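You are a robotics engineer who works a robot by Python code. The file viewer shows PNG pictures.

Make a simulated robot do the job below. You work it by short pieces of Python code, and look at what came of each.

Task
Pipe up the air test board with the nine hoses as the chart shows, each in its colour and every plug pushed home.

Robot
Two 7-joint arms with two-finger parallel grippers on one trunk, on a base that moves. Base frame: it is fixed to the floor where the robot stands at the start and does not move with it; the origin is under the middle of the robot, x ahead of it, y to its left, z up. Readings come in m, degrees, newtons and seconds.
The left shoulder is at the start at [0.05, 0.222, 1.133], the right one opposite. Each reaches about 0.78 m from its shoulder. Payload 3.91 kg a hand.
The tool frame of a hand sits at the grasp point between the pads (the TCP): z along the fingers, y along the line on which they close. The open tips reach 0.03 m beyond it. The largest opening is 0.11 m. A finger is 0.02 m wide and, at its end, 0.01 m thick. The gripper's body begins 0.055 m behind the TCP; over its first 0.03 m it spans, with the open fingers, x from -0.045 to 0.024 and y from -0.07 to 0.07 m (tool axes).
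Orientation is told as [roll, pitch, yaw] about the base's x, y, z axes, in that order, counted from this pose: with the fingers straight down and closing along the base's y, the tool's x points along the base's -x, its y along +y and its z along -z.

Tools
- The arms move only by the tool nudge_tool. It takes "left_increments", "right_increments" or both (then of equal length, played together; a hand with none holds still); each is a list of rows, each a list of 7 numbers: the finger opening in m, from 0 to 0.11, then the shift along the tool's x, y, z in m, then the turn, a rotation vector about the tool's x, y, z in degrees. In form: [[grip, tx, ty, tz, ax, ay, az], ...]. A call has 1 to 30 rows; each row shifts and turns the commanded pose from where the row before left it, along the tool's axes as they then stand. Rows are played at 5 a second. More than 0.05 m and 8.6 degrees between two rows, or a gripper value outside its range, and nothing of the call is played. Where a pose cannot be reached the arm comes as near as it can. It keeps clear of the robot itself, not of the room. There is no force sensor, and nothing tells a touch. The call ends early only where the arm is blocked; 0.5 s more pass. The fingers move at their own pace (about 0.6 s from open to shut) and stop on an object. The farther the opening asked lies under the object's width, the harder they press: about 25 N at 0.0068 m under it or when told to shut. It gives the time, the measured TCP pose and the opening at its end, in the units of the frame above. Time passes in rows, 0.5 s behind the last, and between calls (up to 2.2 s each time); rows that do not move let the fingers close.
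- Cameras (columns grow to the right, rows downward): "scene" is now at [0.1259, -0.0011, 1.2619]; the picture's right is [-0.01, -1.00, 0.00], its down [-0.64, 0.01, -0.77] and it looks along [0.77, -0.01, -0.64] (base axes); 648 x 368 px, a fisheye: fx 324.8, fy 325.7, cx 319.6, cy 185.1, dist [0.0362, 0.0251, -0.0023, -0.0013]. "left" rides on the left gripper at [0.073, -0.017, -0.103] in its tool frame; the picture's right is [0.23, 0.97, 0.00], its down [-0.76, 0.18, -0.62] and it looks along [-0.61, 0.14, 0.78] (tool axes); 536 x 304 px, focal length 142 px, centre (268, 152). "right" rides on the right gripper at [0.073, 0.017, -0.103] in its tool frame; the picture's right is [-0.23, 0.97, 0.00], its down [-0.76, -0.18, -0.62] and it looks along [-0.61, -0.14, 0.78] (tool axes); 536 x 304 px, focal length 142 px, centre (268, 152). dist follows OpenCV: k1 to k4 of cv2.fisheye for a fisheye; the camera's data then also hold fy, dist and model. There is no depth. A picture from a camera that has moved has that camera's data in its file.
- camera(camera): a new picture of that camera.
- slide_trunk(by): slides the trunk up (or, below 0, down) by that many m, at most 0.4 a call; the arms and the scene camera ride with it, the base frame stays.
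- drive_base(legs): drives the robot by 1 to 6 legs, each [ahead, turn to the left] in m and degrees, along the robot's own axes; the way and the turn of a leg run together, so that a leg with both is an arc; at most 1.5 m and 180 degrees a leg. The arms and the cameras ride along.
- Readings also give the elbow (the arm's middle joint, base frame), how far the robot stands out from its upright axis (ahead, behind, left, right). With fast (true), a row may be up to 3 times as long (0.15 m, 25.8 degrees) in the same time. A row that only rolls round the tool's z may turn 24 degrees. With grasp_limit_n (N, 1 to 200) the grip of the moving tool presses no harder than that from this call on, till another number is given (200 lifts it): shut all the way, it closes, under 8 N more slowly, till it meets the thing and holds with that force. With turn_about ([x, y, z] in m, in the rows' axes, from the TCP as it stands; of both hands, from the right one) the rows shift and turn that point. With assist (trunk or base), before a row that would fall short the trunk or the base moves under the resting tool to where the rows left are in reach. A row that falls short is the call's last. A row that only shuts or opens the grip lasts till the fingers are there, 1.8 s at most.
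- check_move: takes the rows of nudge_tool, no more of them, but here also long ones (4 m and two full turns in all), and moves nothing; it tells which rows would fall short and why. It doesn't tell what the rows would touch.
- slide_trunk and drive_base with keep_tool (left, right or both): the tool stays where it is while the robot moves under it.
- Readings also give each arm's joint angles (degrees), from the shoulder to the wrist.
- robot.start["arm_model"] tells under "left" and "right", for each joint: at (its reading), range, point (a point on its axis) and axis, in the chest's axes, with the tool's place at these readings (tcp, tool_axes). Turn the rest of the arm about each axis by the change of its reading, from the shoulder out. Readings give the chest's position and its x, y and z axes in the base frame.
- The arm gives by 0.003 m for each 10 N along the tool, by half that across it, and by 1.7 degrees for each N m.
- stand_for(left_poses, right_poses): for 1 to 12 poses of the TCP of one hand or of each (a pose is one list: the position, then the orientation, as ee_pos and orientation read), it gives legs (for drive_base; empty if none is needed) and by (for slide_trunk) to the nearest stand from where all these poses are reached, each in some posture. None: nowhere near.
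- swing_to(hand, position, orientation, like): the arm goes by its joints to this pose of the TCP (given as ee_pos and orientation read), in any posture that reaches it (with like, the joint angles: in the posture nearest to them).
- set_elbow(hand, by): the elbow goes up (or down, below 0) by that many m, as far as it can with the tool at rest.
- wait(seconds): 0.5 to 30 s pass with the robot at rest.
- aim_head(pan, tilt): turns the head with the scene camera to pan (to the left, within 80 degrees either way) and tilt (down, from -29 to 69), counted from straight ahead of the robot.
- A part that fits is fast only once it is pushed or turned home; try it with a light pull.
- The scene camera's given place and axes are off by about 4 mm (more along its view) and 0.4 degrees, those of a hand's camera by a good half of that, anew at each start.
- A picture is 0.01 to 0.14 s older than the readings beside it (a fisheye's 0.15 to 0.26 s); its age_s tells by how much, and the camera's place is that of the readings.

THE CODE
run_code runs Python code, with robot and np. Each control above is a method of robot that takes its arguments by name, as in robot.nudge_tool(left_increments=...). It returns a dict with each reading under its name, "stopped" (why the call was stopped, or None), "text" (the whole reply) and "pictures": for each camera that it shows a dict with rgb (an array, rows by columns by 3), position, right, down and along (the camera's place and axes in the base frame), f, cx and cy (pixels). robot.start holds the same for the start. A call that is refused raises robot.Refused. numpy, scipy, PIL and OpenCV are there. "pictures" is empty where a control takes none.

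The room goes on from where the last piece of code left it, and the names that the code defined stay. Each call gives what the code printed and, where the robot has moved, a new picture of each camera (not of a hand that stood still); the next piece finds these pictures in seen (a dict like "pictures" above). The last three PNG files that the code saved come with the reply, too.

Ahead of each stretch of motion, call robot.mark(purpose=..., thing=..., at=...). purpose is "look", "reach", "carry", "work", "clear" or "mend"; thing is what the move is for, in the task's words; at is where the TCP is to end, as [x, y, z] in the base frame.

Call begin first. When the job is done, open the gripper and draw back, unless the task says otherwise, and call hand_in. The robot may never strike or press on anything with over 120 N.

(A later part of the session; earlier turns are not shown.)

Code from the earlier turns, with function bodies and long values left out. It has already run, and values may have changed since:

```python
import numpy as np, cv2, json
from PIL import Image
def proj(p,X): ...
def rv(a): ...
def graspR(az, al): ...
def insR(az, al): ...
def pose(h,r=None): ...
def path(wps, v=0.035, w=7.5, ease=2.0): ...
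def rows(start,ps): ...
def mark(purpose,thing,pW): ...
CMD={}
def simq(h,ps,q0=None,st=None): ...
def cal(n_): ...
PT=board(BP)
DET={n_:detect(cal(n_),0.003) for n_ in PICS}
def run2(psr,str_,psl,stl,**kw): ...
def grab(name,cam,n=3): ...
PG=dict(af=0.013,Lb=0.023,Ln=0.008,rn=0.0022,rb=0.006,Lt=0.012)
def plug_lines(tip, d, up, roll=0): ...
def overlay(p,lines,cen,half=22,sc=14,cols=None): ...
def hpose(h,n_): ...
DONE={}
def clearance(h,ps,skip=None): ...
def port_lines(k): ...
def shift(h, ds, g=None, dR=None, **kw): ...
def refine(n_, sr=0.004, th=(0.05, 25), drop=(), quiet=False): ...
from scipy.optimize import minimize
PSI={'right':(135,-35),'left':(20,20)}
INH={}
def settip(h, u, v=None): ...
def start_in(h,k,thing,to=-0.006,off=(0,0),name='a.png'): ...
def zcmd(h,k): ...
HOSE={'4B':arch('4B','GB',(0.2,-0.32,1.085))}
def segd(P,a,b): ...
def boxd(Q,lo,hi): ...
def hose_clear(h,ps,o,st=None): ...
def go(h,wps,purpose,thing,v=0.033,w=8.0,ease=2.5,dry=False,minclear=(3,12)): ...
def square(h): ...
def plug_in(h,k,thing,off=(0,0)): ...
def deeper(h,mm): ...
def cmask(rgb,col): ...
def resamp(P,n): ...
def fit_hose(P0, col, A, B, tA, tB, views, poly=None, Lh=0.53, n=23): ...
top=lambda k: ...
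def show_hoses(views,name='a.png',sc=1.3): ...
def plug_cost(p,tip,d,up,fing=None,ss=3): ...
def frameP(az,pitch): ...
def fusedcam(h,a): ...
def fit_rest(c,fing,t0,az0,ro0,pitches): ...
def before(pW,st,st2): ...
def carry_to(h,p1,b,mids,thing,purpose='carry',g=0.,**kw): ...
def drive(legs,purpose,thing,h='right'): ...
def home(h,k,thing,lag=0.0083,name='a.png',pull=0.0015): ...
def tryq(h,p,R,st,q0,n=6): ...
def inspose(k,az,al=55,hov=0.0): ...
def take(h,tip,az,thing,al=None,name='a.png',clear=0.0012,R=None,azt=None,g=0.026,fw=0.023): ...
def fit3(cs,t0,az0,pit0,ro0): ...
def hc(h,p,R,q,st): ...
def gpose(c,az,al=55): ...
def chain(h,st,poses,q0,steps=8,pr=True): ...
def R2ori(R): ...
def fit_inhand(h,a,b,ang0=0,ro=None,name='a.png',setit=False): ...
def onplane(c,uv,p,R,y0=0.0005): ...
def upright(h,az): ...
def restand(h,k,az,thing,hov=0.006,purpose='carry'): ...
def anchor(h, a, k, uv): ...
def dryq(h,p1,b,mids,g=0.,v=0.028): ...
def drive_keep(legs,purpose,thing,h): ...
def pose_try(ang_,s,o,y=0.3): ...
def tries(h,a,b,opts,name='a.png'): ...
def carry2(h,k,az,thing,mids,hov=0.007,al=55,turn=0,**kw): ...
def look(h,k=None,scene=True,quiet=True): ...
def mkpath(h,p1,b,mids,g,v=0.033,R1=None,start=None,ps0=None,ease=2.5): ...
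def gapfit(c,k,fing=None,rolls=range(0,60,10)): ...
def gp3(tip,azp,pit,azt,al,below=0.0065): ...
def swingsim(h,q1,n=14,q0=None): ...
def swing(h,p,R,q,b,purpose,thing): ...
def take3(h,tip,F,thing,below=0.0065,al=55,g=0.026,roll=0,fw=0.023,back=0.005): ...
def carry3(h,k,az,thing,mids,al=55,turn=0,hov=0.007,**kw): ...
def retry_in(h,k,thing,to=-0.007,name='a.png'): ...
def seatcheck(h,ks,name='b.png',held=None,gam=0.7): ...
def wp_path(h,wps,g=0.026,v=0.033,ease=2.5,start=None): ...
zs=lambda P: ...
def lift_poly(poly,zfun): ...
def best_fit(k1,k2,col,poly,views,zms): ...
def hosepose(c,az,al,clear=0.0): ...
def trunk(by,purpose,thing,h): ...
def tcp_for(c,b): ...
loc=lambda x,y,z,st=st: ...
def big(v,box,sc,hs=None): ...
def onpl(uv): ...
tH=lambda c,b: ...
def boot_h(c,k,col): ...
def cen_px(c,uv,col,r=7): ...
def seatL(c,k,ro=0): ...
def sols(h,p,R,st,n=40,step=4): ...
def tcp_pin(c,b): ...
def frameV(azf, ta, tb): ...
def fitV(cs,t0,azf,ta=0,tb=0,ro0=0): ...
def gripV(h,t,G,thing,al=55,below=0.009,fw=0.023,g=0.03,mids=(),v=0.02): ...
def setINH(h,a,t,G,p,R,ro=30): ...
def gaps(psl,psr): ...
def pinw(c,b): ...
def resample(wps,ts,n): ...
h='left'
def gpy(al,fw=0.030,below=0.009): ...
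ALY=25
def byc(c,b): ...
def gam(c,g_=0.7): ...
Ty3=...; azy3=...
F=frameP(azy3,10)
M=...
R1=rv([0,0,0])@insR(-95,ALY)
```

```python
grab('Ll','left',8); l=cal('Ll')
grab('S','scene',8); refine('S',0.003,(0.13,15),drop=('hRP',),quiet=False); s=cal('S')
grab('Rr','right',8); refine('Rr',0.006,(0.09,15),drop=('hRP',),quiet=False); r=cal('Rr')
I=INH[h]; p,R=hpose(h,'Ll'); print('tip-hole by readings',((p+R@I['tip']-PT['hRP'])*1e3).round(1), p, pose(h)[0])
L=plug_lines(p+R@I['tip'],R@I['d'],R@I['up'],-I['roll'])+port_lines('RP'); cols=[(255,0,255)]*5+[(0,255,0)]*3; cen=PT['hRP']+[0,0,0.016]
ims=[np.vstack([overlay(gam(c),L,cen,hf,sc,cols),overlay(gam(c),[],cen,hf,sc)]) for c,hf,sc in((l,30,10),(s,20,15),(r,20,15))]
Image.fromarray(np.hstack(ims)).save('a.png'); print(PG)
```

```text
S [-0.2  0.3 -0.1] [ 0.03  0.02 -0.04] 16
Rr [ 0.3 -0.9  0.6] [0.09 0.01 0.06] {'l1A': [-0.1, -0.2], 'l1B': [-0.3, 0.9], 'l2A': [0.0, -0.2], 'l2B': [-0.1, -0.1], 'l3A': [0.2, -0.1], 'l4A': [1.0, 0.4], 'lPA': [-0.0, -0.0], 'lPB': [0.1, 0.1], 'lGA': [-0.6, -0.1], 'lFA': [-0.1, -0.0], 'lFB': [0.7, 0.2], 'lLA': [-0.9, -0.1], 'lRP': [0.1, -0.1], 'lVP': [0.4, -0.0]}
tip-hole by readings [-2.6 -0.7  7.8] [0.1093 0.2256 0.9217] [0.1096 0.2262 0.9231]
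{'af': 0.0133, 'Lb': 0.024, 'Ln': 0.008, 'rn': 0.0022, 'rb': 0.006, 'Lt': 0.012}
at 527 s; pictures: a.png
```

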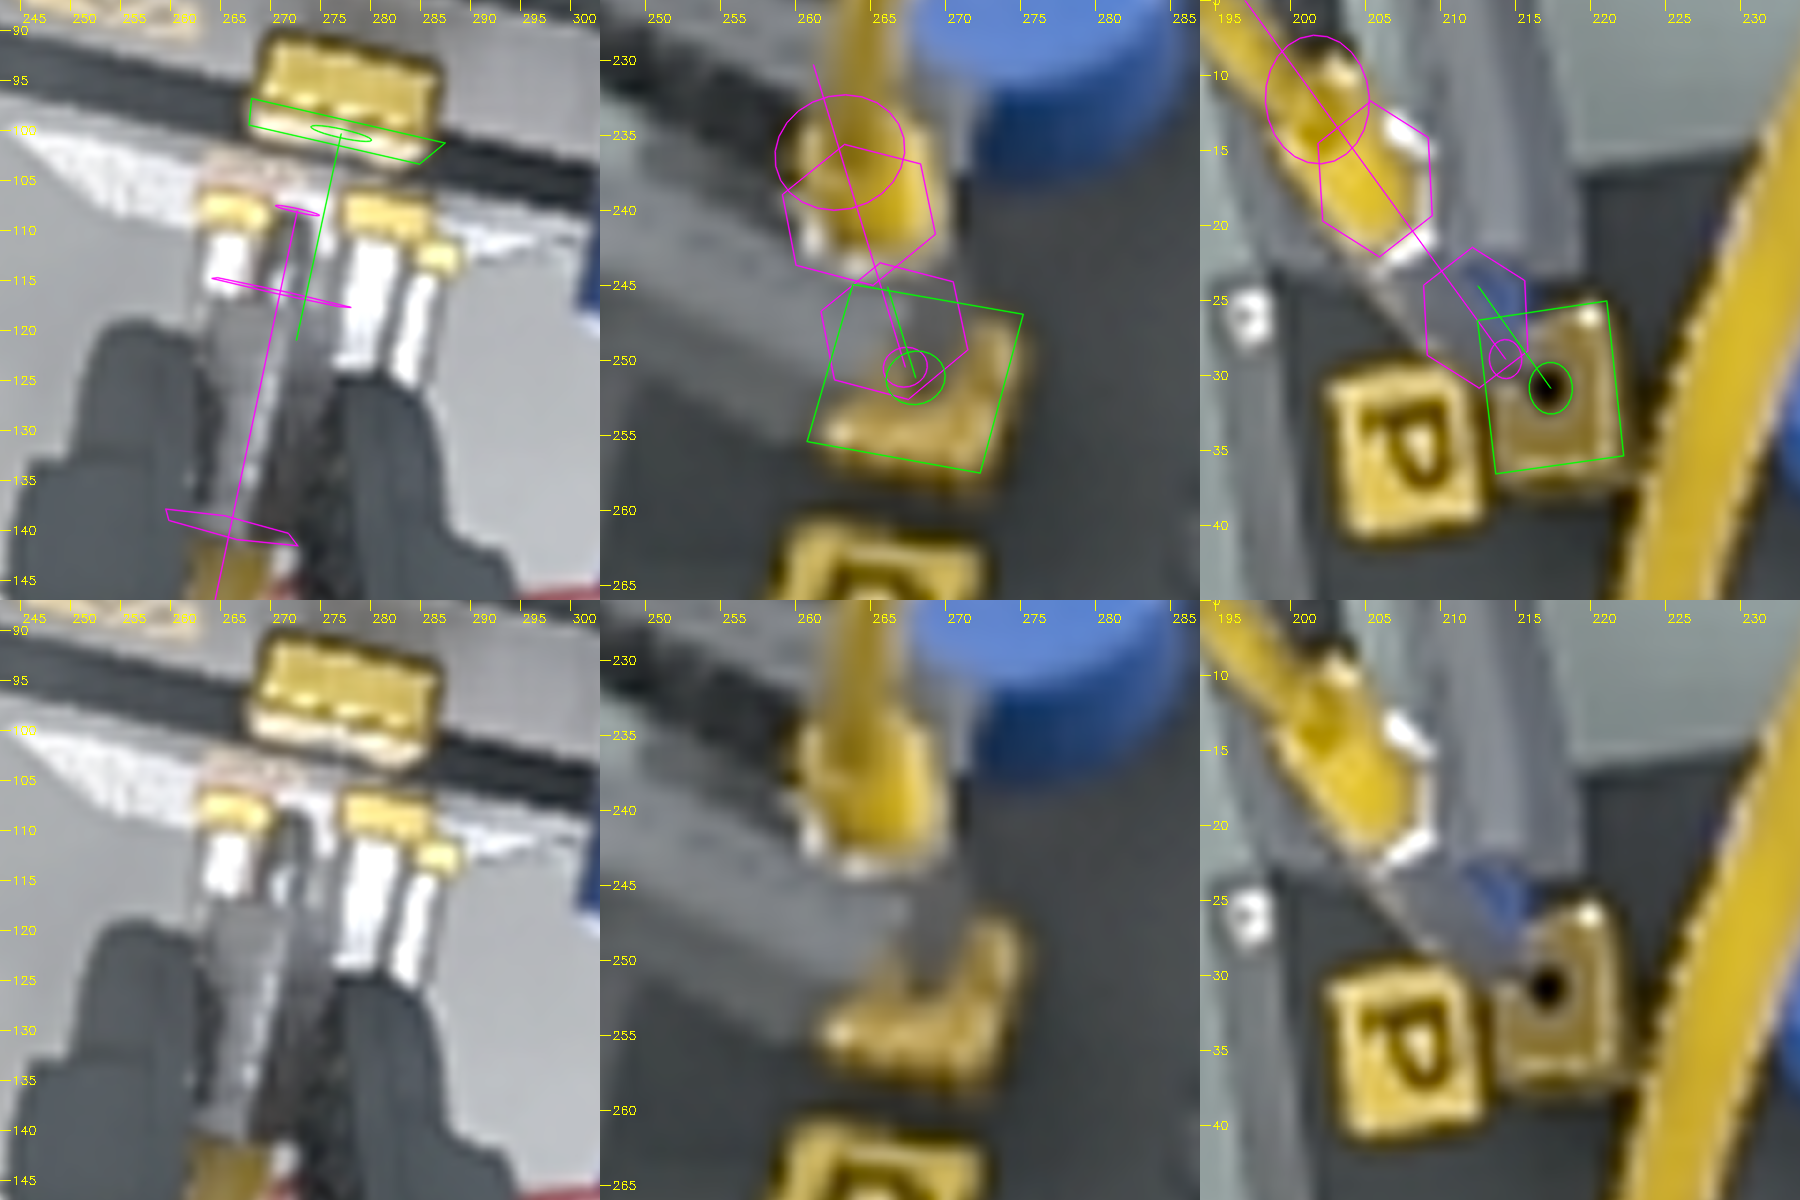

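```python
CMD[h]=(p,R)
def view3(k,name='a.png'):
    grab('Ll','left',6); l=cal('Ll')
    grab('S','scene',6); refine('S',0.003,(0.13,15),drop=('h'+k,),quiet=True); s=cal('S')
    grab('Rr','right',6); refine('Rr',0.006,(0.09,15),drop=('h'+k,),quiet=True); r=cal('Rr')
    I=INH['left']; p,R=hpose('left','Ll'); print('tip-hole by readings',((p+R@I['tip']-PT['h'+k])*1e3).round(1),'lag',((p-CMD['left'][0])*1e3).round(1))
    L=plug_lines(p+R@I['tip'],R@I['d'],R@I['up'],-I['roll'])+port_lines(k); cols=[(255,0,255)]*5+[(0,255,0)]*3; cen=PT['h'+k]+[0,0,0.012]
    Image.fromarray(np.hstack([np.vstack([overlay(gam(c),L,cen,hf,sc,cols),overlay(gam(c),[],cen,hf,sc)]) for c,hf,sc in((l,24,10),(s,20,12),(r,20,12))])).save(name)
start_in(h,'RP','yellow hose',to=-0.005,off=(0,0.0005)); view3('RP')
```

```text
correct [-2.6 -1.2  7.8]
>> left joints allow a turn about the tool's z of: [70.0, -290.0]
rows 6 err mm [-0.2  1.4  1.9] deg [-0.37  0.23 -0.34]
left p [0.1117 0.2282 0.9108] z [-0.089 -0.905 -0.416] x [ 0.035  0.415 -0.909] w 0.0123 q [49.7, 72.4, -88.1, 111.7, 146.7, -42.3, -105.6] elb [-0.048  0.569  1.134] t 528.0
no marks
tip-hole [-0.7  2.2 -1.8] lag [-0.5  1.9  3. ]
tip-hole by readings [-1.5  1.6 -3.3] lag [-1.3  1.4  1.5]
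at 528 s; pictures: scene, left, a.png
```

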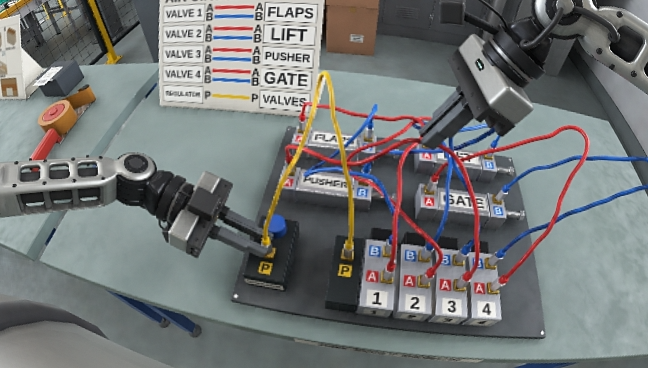

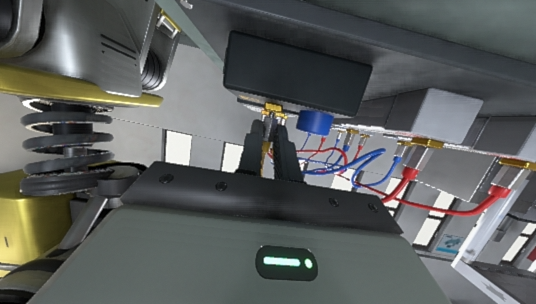

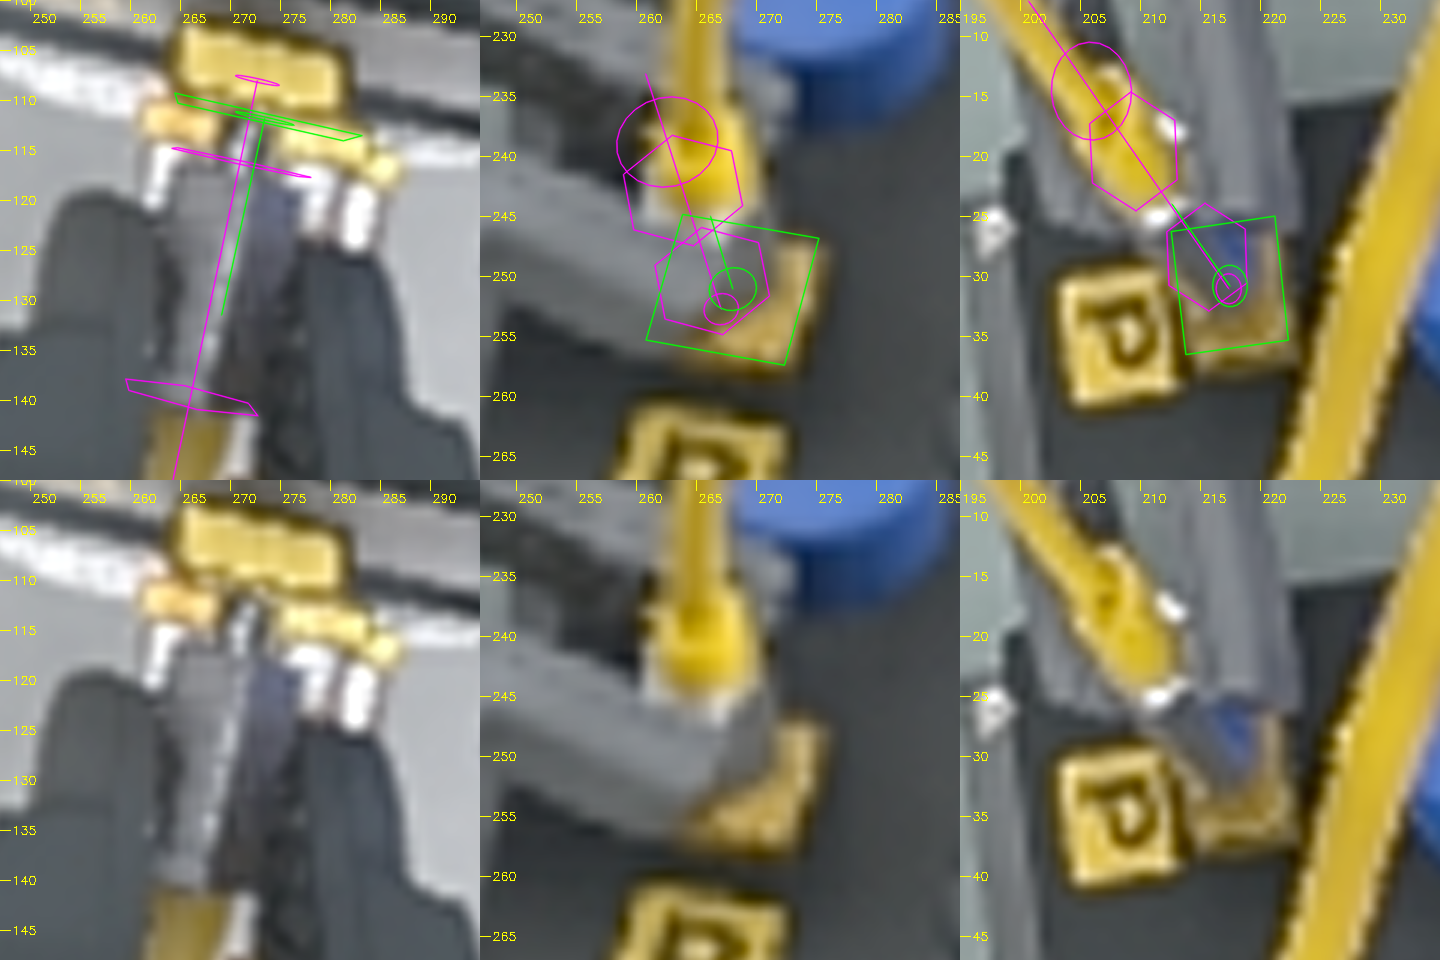

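```python
z0=zcmd(h,'RP'); lag=0.0068; dz=-0.008-lag-z0; print(z0,dz); p,R=CMD[h]
mark('work','yellow hose plug home in regulator P, then a light pull',p+[0,0,dz+lag])
shift(h,[[0,0,dz*f_] for f_ in(0.33,0.64,0.87,1,1,1)]+[[0,0,dz+x] for x in(0.003,0.006,lag+0.001)]); view3('RP')
```

```text
-0.0050000000000000044 -0.009799999999999996
>> left joints allow a turn about the tool's z of: [70.0, -290.0]
rows 9 err mm [ 0.5  0.9 -0.5] deg [-0.29 -0.11 -0.02]
left p [0.1124 0.2278 0.9064] z [-0.081 -0.905 -0.418] x [ 0.038  0.416 -0.909] w 0.0123 q [48.6, 72.2, -87.7, 111.4, 146.7, -41.7, -106.5] elb [-0.051  0.573  1.131] t 529.9
tip-hole by readings [-0.8  1.  -9.6] lag [-0.8  0.6 -2.7]
at 530 s; pictures: scene, left, a.png
```

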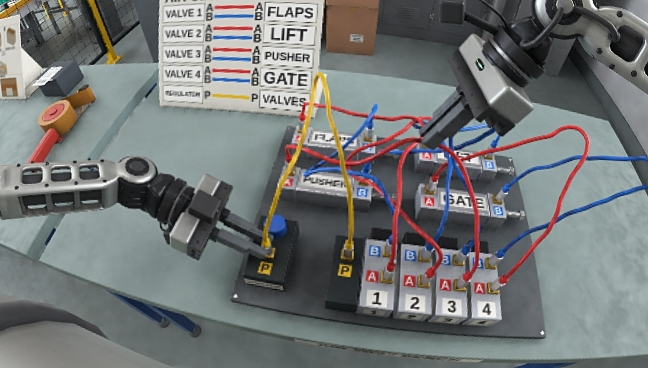

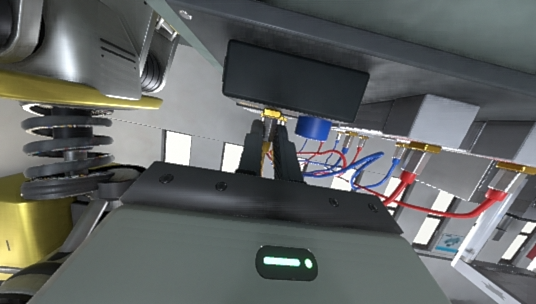

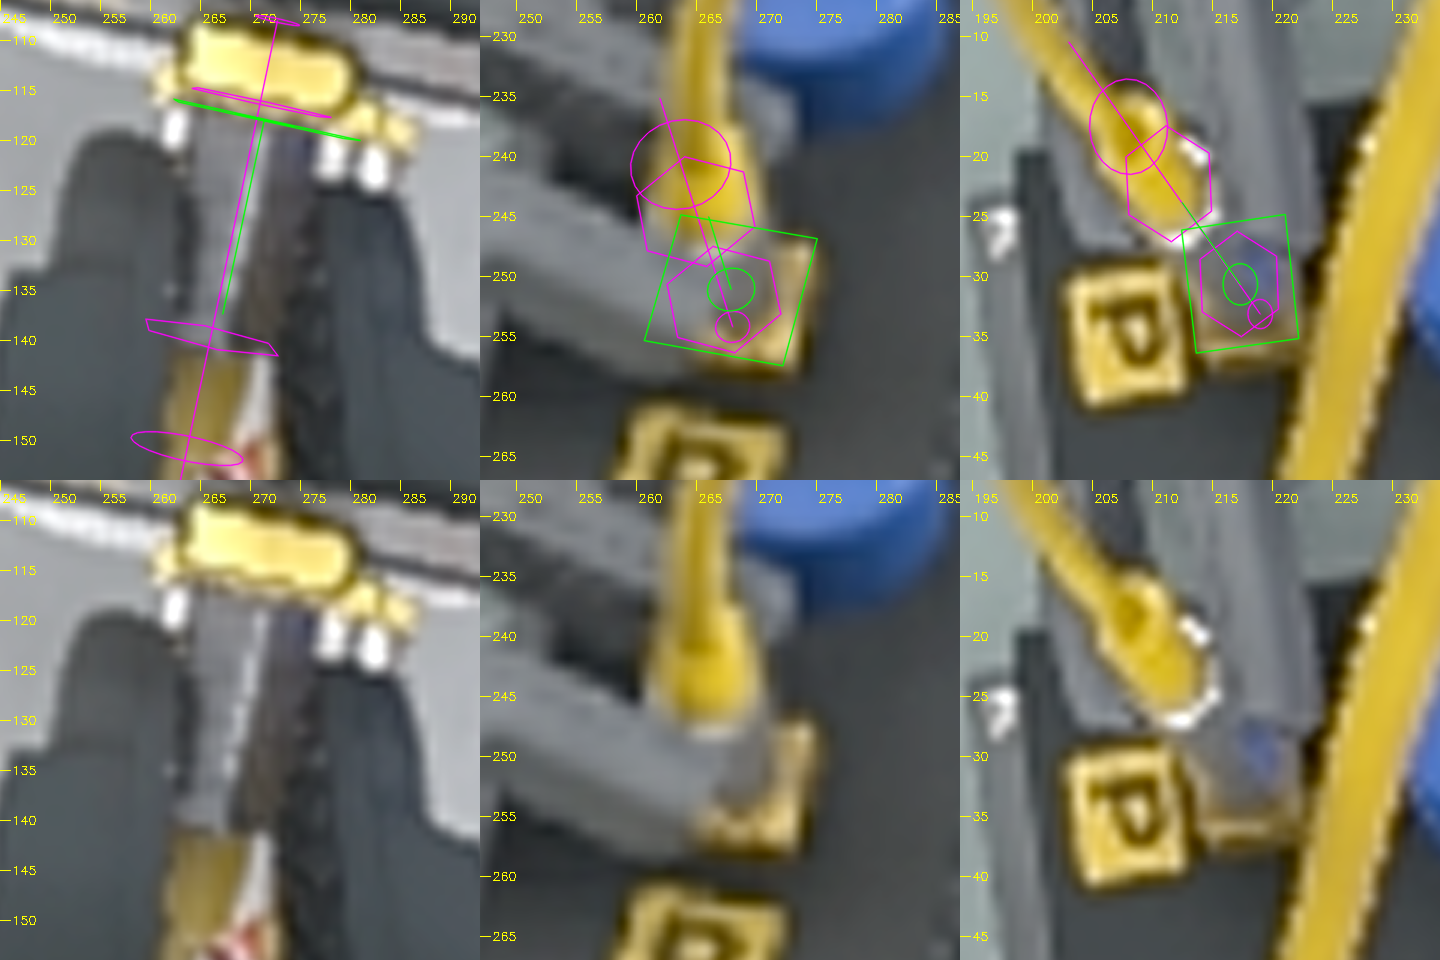

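```python
grab('Ll','left',12); l=cal('Ll')
o=cv2.resize(l['rgb'][90:220,240:536],None,fx=6.5,fy=6.5,interpolation=cv2.INTER_CUBIC)
for k in ['1A','1B','2A','2B','3A','3B','4A','4B','VP','PA','PB','FA','FB','GA','GB','LA','LB']:
    uv=proj(l,PT['h'+k]); q=(int((uv[0]-240+.5)*6.5),int((uv[1]-90+.5)*6.5)); cv2.circle(o,q,2,(255,0,255),-1); cv2.putText(o,k,(q[0]-8,q[1]-40),0,0.45,(0,255,0),1)
Image.fromarray(o).save('a.png')
```

```text
at 530 s; pictures: a.png
```

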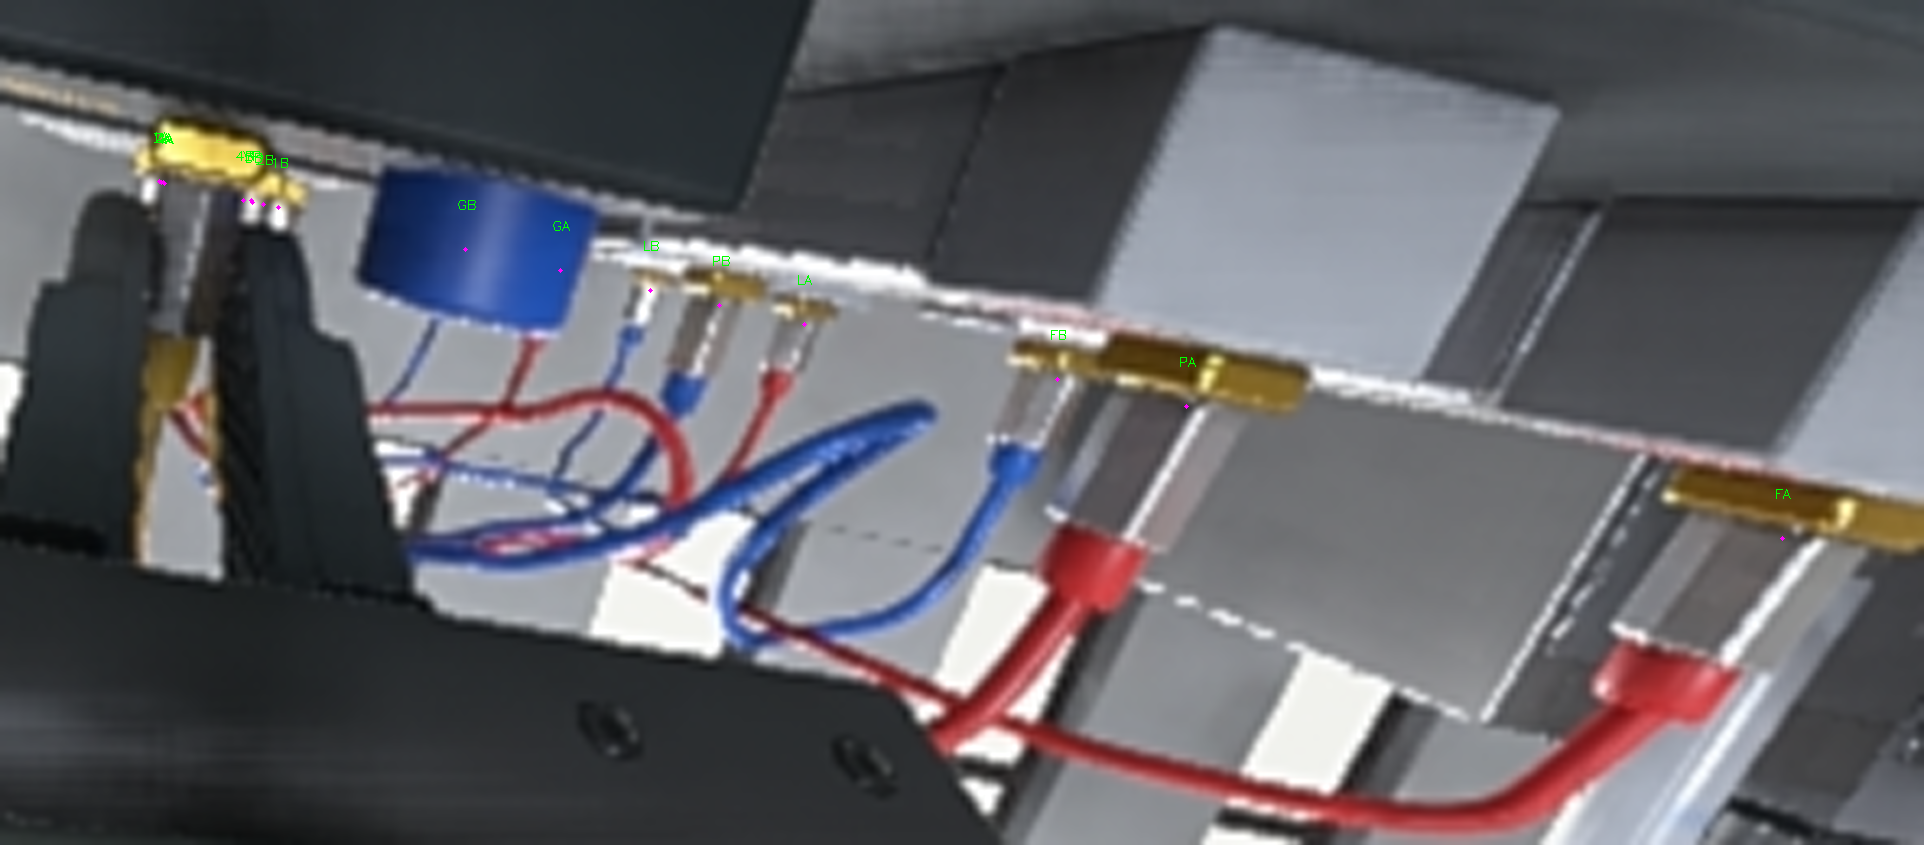

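```python
pl,Rl=CMD['left']; pl1=pl-[0,0,0.0012]; zl=Rl[:,2]
WLl=[(pl1,Rl,0.021),(pl1-0.045*zl,Rl,0.021),(np.array([0.115,0.345,0.99]),graspR(85,-55),0.04)]
psl=[(pl1,Rl,0.021)]*1+path(WLl,v=0.02,w=6,ease=3)
pr,Rr_=CMD['right']; zr=Rr_[:,2]; pr1=pr+0.008*zr
WRr=[(pr1,Rr_,0.026),(pr-0.05*zr+[-0.004,0,0],Rr_,0.026),(np.array([0.15,-0.17,1.2]),graspR(98,35),0.04)]
psr=[(pr+0.004*zr,Rr_,0.),(pr1,Rr_,0.026)]+path(WRr,v=0.027,w=6,ease=3)
print(len(psl),len(psr)); HOSE.pop('P',None)
for hh,ps in(('left',psl),('right',psr)):
    o=simq(hh,ps); print(hh,o[-1][0].round(0),max(e for _,e in o),clearance(hh,ps).min(1)); hose_clear(hh,ps,o)
n=max(len(psl),len(psr)); print(robot.check_move(left_increments=rows(CMD['left'],psl+[psl[-1]]*(n-len(psl))),right_increments=rows(CMD['right'],psr+[psr[-1]]*(n-len(psr))))['text'])
```

```text
12 14
left [ 74.  92. -95. 114. 142. -62. -96.] 0.00015447031703881317 [ 3 29]
to hoses: hand [82, 92, 104, 121, 143, 160] arm [196, 206, 235, 265, 295, 315]
right [106.  70. -80. 106. -47.  93. -54.] 4.953706291737721e-05 [147 169]
to hoses: hand [0, 0, 26, 34, 68, 114, 136] arm [103, 103, 124, 146, 167, 186, 198]
every row is in reach
at 530 s; pictures: scene
```

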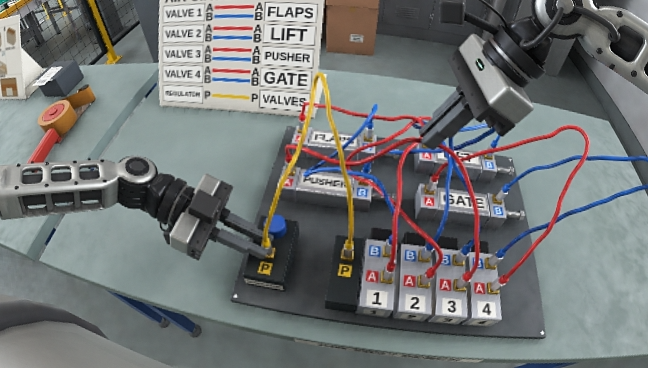

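```python
pr1=pr+0.006*zr; WRr[0]=(pr1,Rr_,0.026)
psl=[(pl1,Rl,0.),(pl1,Rl,0.021)]+path(WLl,v=0.02,w=6,ease=3)
psr=[(pr1,Rr_,0.),(pr1,Rr_,0.026)]+path(WRr,v=0.027,w=6,ease=3)
mark('clear','yellow hose plug in regulator P and red hose',WLl[-1][0])
run2(psr,CMD['right'],psl,CMD['left']); DONE['RP']=True
robot.wait(seconds=1.5)
grab('S','scene',8); refine('S',0.003,(0.13,15),quiet=False); s=cal('S')
Image.fromarray(cv2.resize(s['rgb'][40:350,200:648],None,fx=4,fy=4,interpolation=cv2.INTER_CUBIC)).save('a.png')
```

```text
every row is in reach
>> left joints allow a turn about the tool's z of: [70.0, -270.0]
>> right joints allow a turn about the tool's z of: [230.0, -120.0]
err mm [0.5 1.1 0.5] deg [ 0.01 -0.08  0.09]
right p [ 0.1505 -0.1689  1.2005] z [-0.08   0.568 -0.819] x [-0.116  0.811  0.574] w 0.0403 q [100.9, 69.7, -73.5, 106.8, -48.0, 94.3, -52.4] elb [-0.052 -0.422  1.235] t 533.8
err mm [1.4 1.6 0.1] deg [-0.01 -0.11  0.11]
left p [0.1164 0.3466 0.9901] z [-0.069 -0.816 -0.574] x [ 0.05   0.571 -0.819] w 0.0404 q [55.0, 91.9, -77.3, 113.1, 142.3, -62.0, -97.0] elb [-0.123  0.597  1.203] t 533.8
S [-0.3  0.3  0.2] [ 0.03  0.05 -0.02] 17
at 535 s; pictures: scene, right, left, a.png
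```

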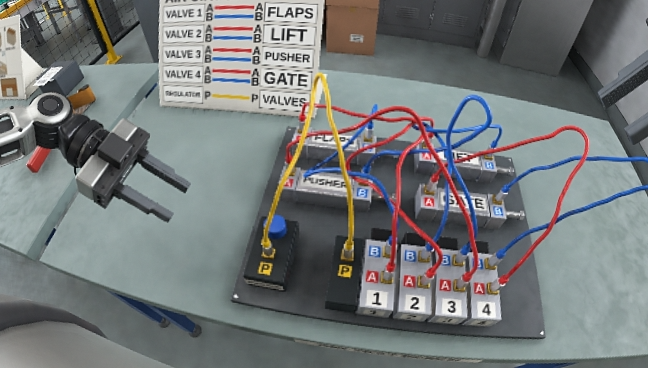

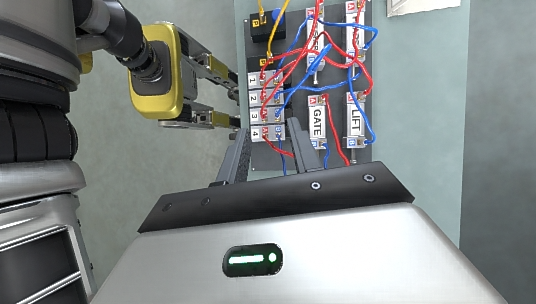

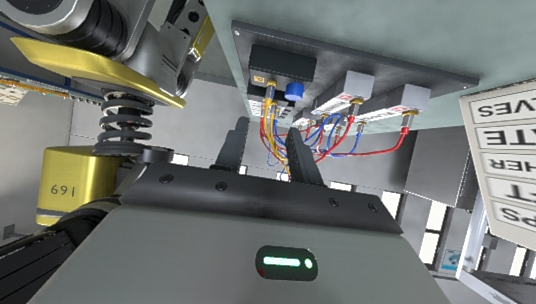

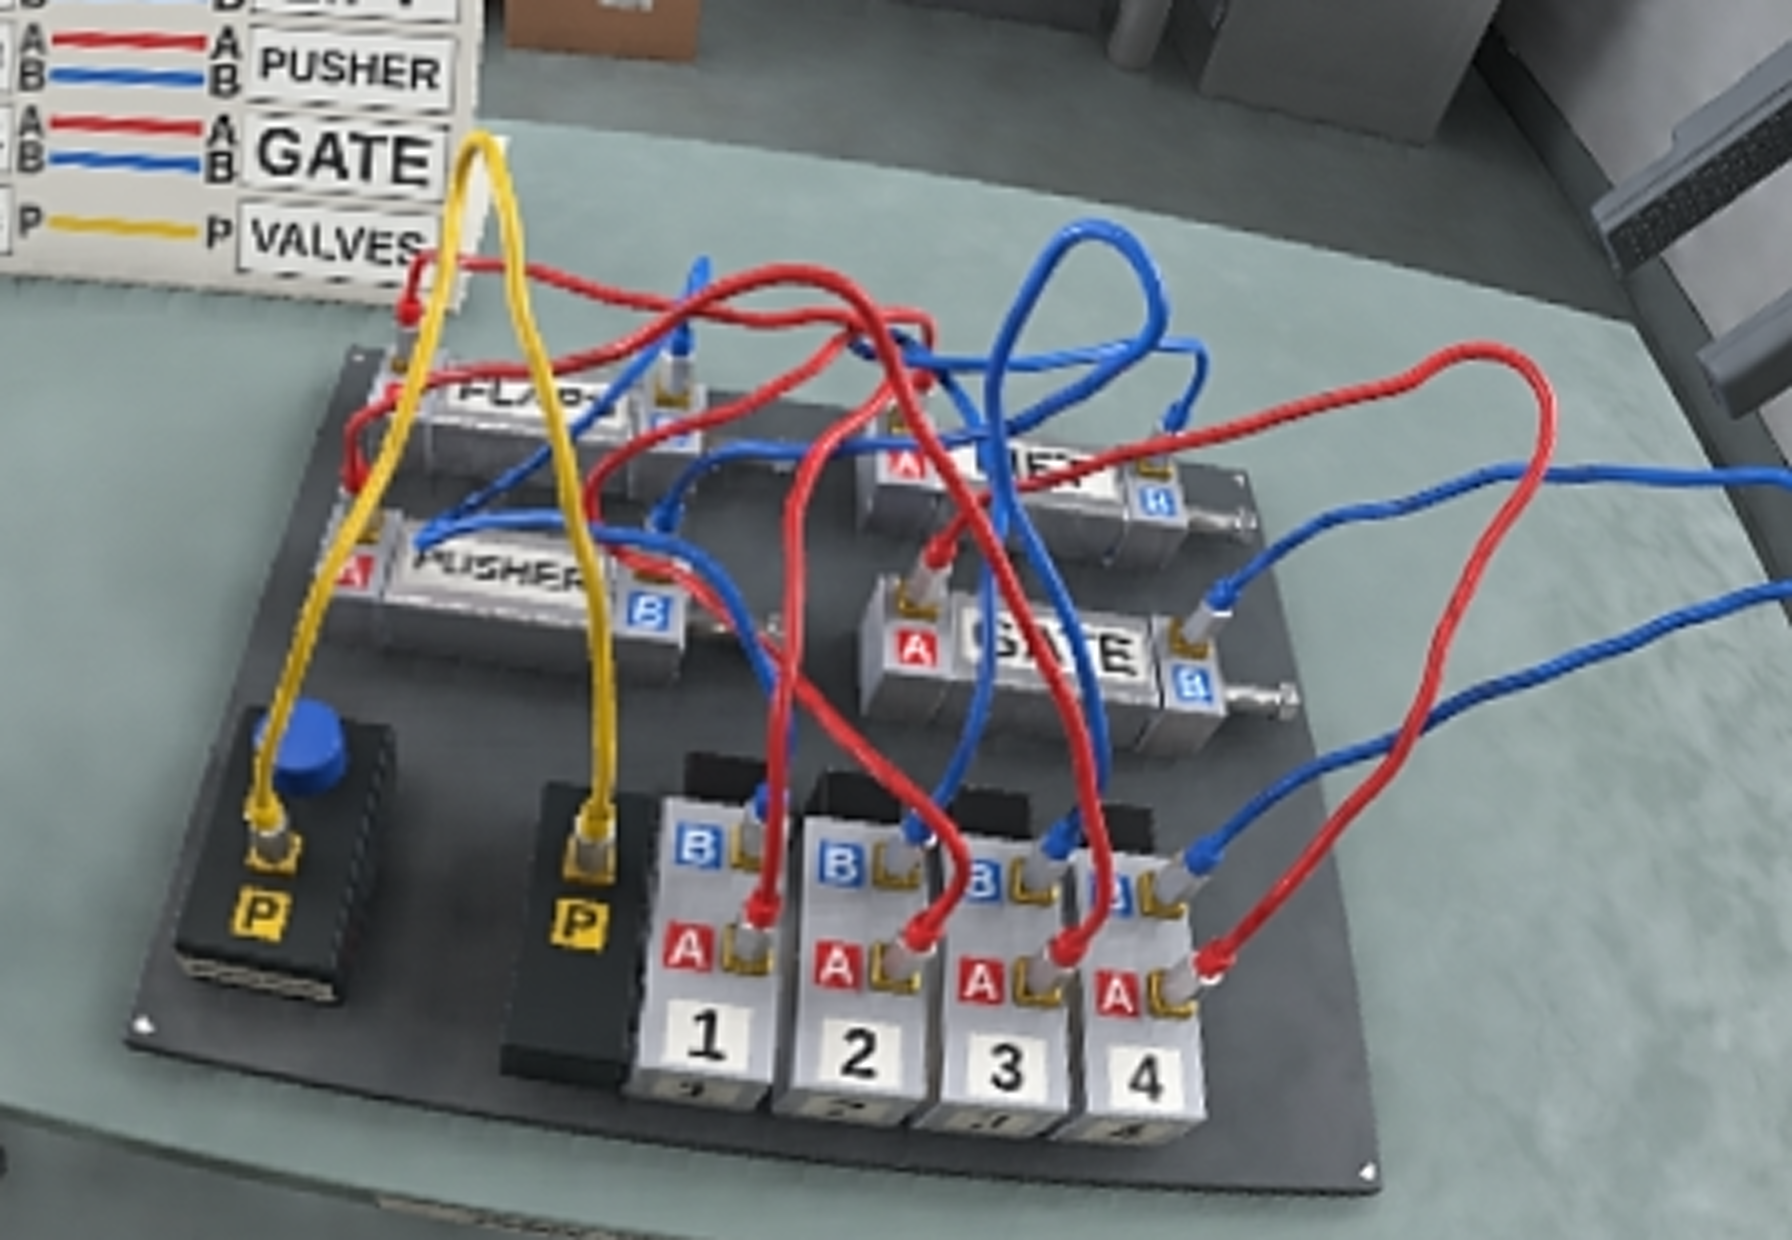

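```python
grab('S','scene',12); refine('S',0.003,(0.13,15),quiet=True); s=cal('S')
ks=['RP','VP','1A','2A','3A','4A','1B','2B','3B','4B','PA','PB','FA','FB','GA','GB','LA','LB']
def tile(c,k,hf=15,sc=10):
    o=np.ascontiguousarray(overlay(gam(c,0.85),seatL(c,k,30),PT['h'+k]+[0,0,0.018],hf,sc)); cv2.putText(o,k,(240,285),0,0.9,(0,255,0),2); return o
Image.fromarray(np.vstack([np.hstack([tile(s,k) for k in ks[i:i+6]]) for i in(0,6,12)])).save('a.png')
grab('Ll','left',10); refine('Ll',0.006,(0.09,15),quiet=False); l=cal('Ll')
Image.fromarray(np.hstack([cv2.resize(s['rgb'][0:130,150:340],None,fx=4,fy=4,interpolation=cv2.INTER_CUBIC),cv2.resize(l['rgb'][60:190,240:430],None,fx=4,fy=4,interpolation=cv2.INTER_CUBIC)])).save('b.png')
```

```text
Ll [-0.2 -0.1 -0.1] [ 0.04  0.04 -0.03] {'lLB': [0.2, -0.1], 'lRP': [-0.1, 0.0]}
at 535 s; pictures: a.png, b.png
```

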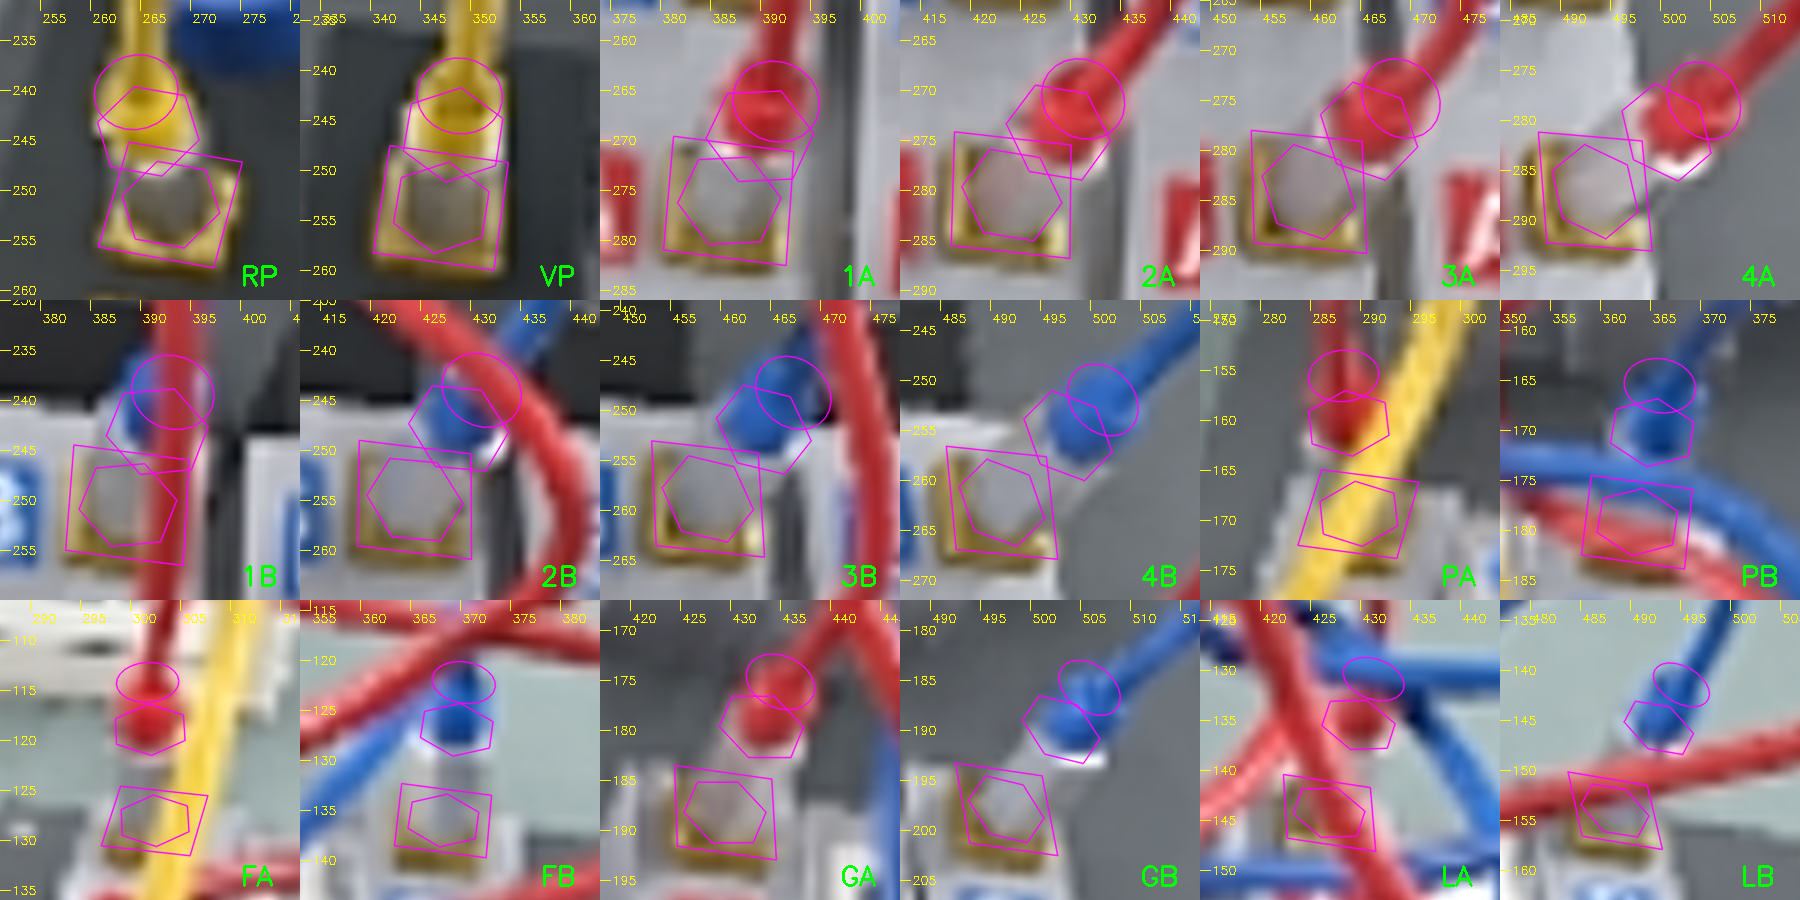

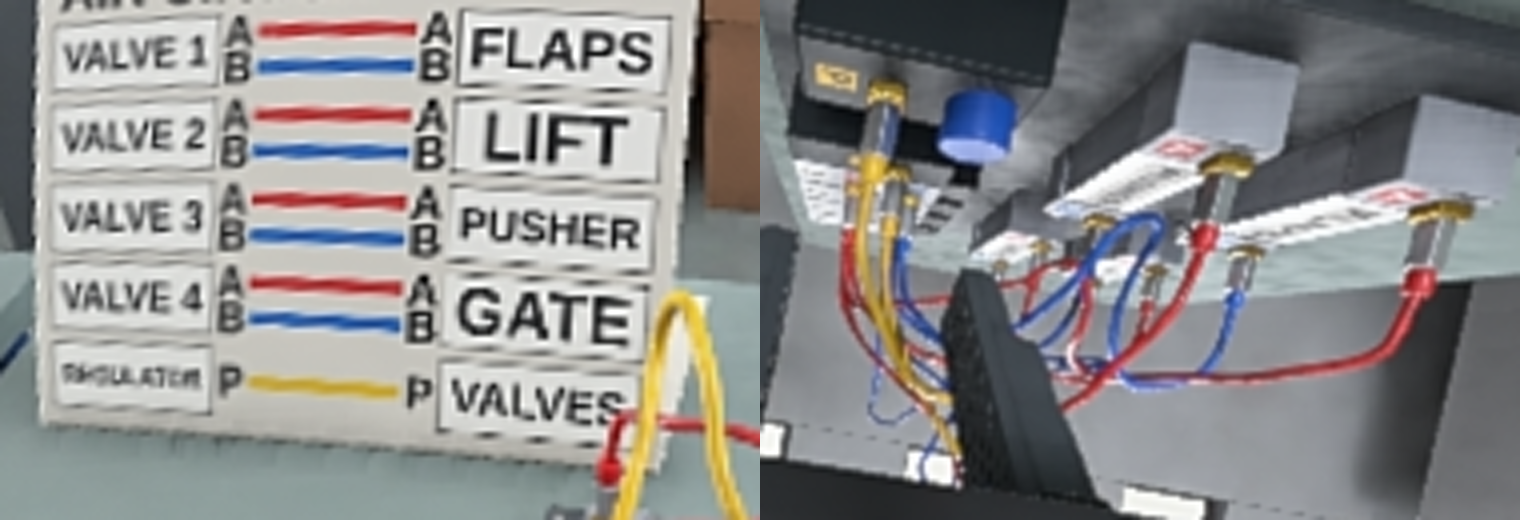

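```python
names=[n for n in DET if n[0]=='L' and n[1:].isdigit() and int(n[1:])>=155 and len(DET[n])>=6]; print(names)
cams=[cal(n) for n in names if n in('L155','L157','L158','L161','L165')]+[s]; print(len(cams))
def seatfit(k,cams):
    t0=PT['h'+k]-[0,0,0.008]; F0=frameV(0,0,0); cfs=[plug_cost(c,t0,F0[:,0],F0[:,2],None) for c in cams]
    def un(x): G=frameV(0,3*x[1],3*x[2]); return PT['h'+k]+[0,0,1e-3*x[0]]+0.008*G[:,0],G,10*x[3]
    cost=lambda x: sum(cf(*un(x)) for cf in cfs)
    x=min(([0,0,0,r_] for r_ in range(6)),key=cost); x=np.array(x,float)
    for i in range(2): s_=minimize(cost,x,method='Nelder-Mead',options=dict(initial_simplex=np.r_[[x],x+np.eye(4)*(0.9 if i==0 else -.5)],maxfev=70)); x=s_.x
    print(k,'height mm',round(x[0],1),'lean',round(3*x[1],1),round(3*x[2],1),'roll',round(10*x[3]),round(s_.fun,1))
for k in('1A','2A','4A'): seatfit(k,cams)
```

```text
['L155', 'L156', 'L157', 'L158', 'L161', 'L162', 'L163', 'L164', 'L165']
6
1A height mm 0.7 lean -5.3 -1.3 roll 26 137.4
2A height mm -0.2 lean -3.5 2.5 roll 51 135.9
4A height mm 0.7 lean -2.4 2.2 roll 47 125.4
at 535 s; pictures: none, as the robot has not moved
```

Request:
hand_in()

```text
Handed in.
```

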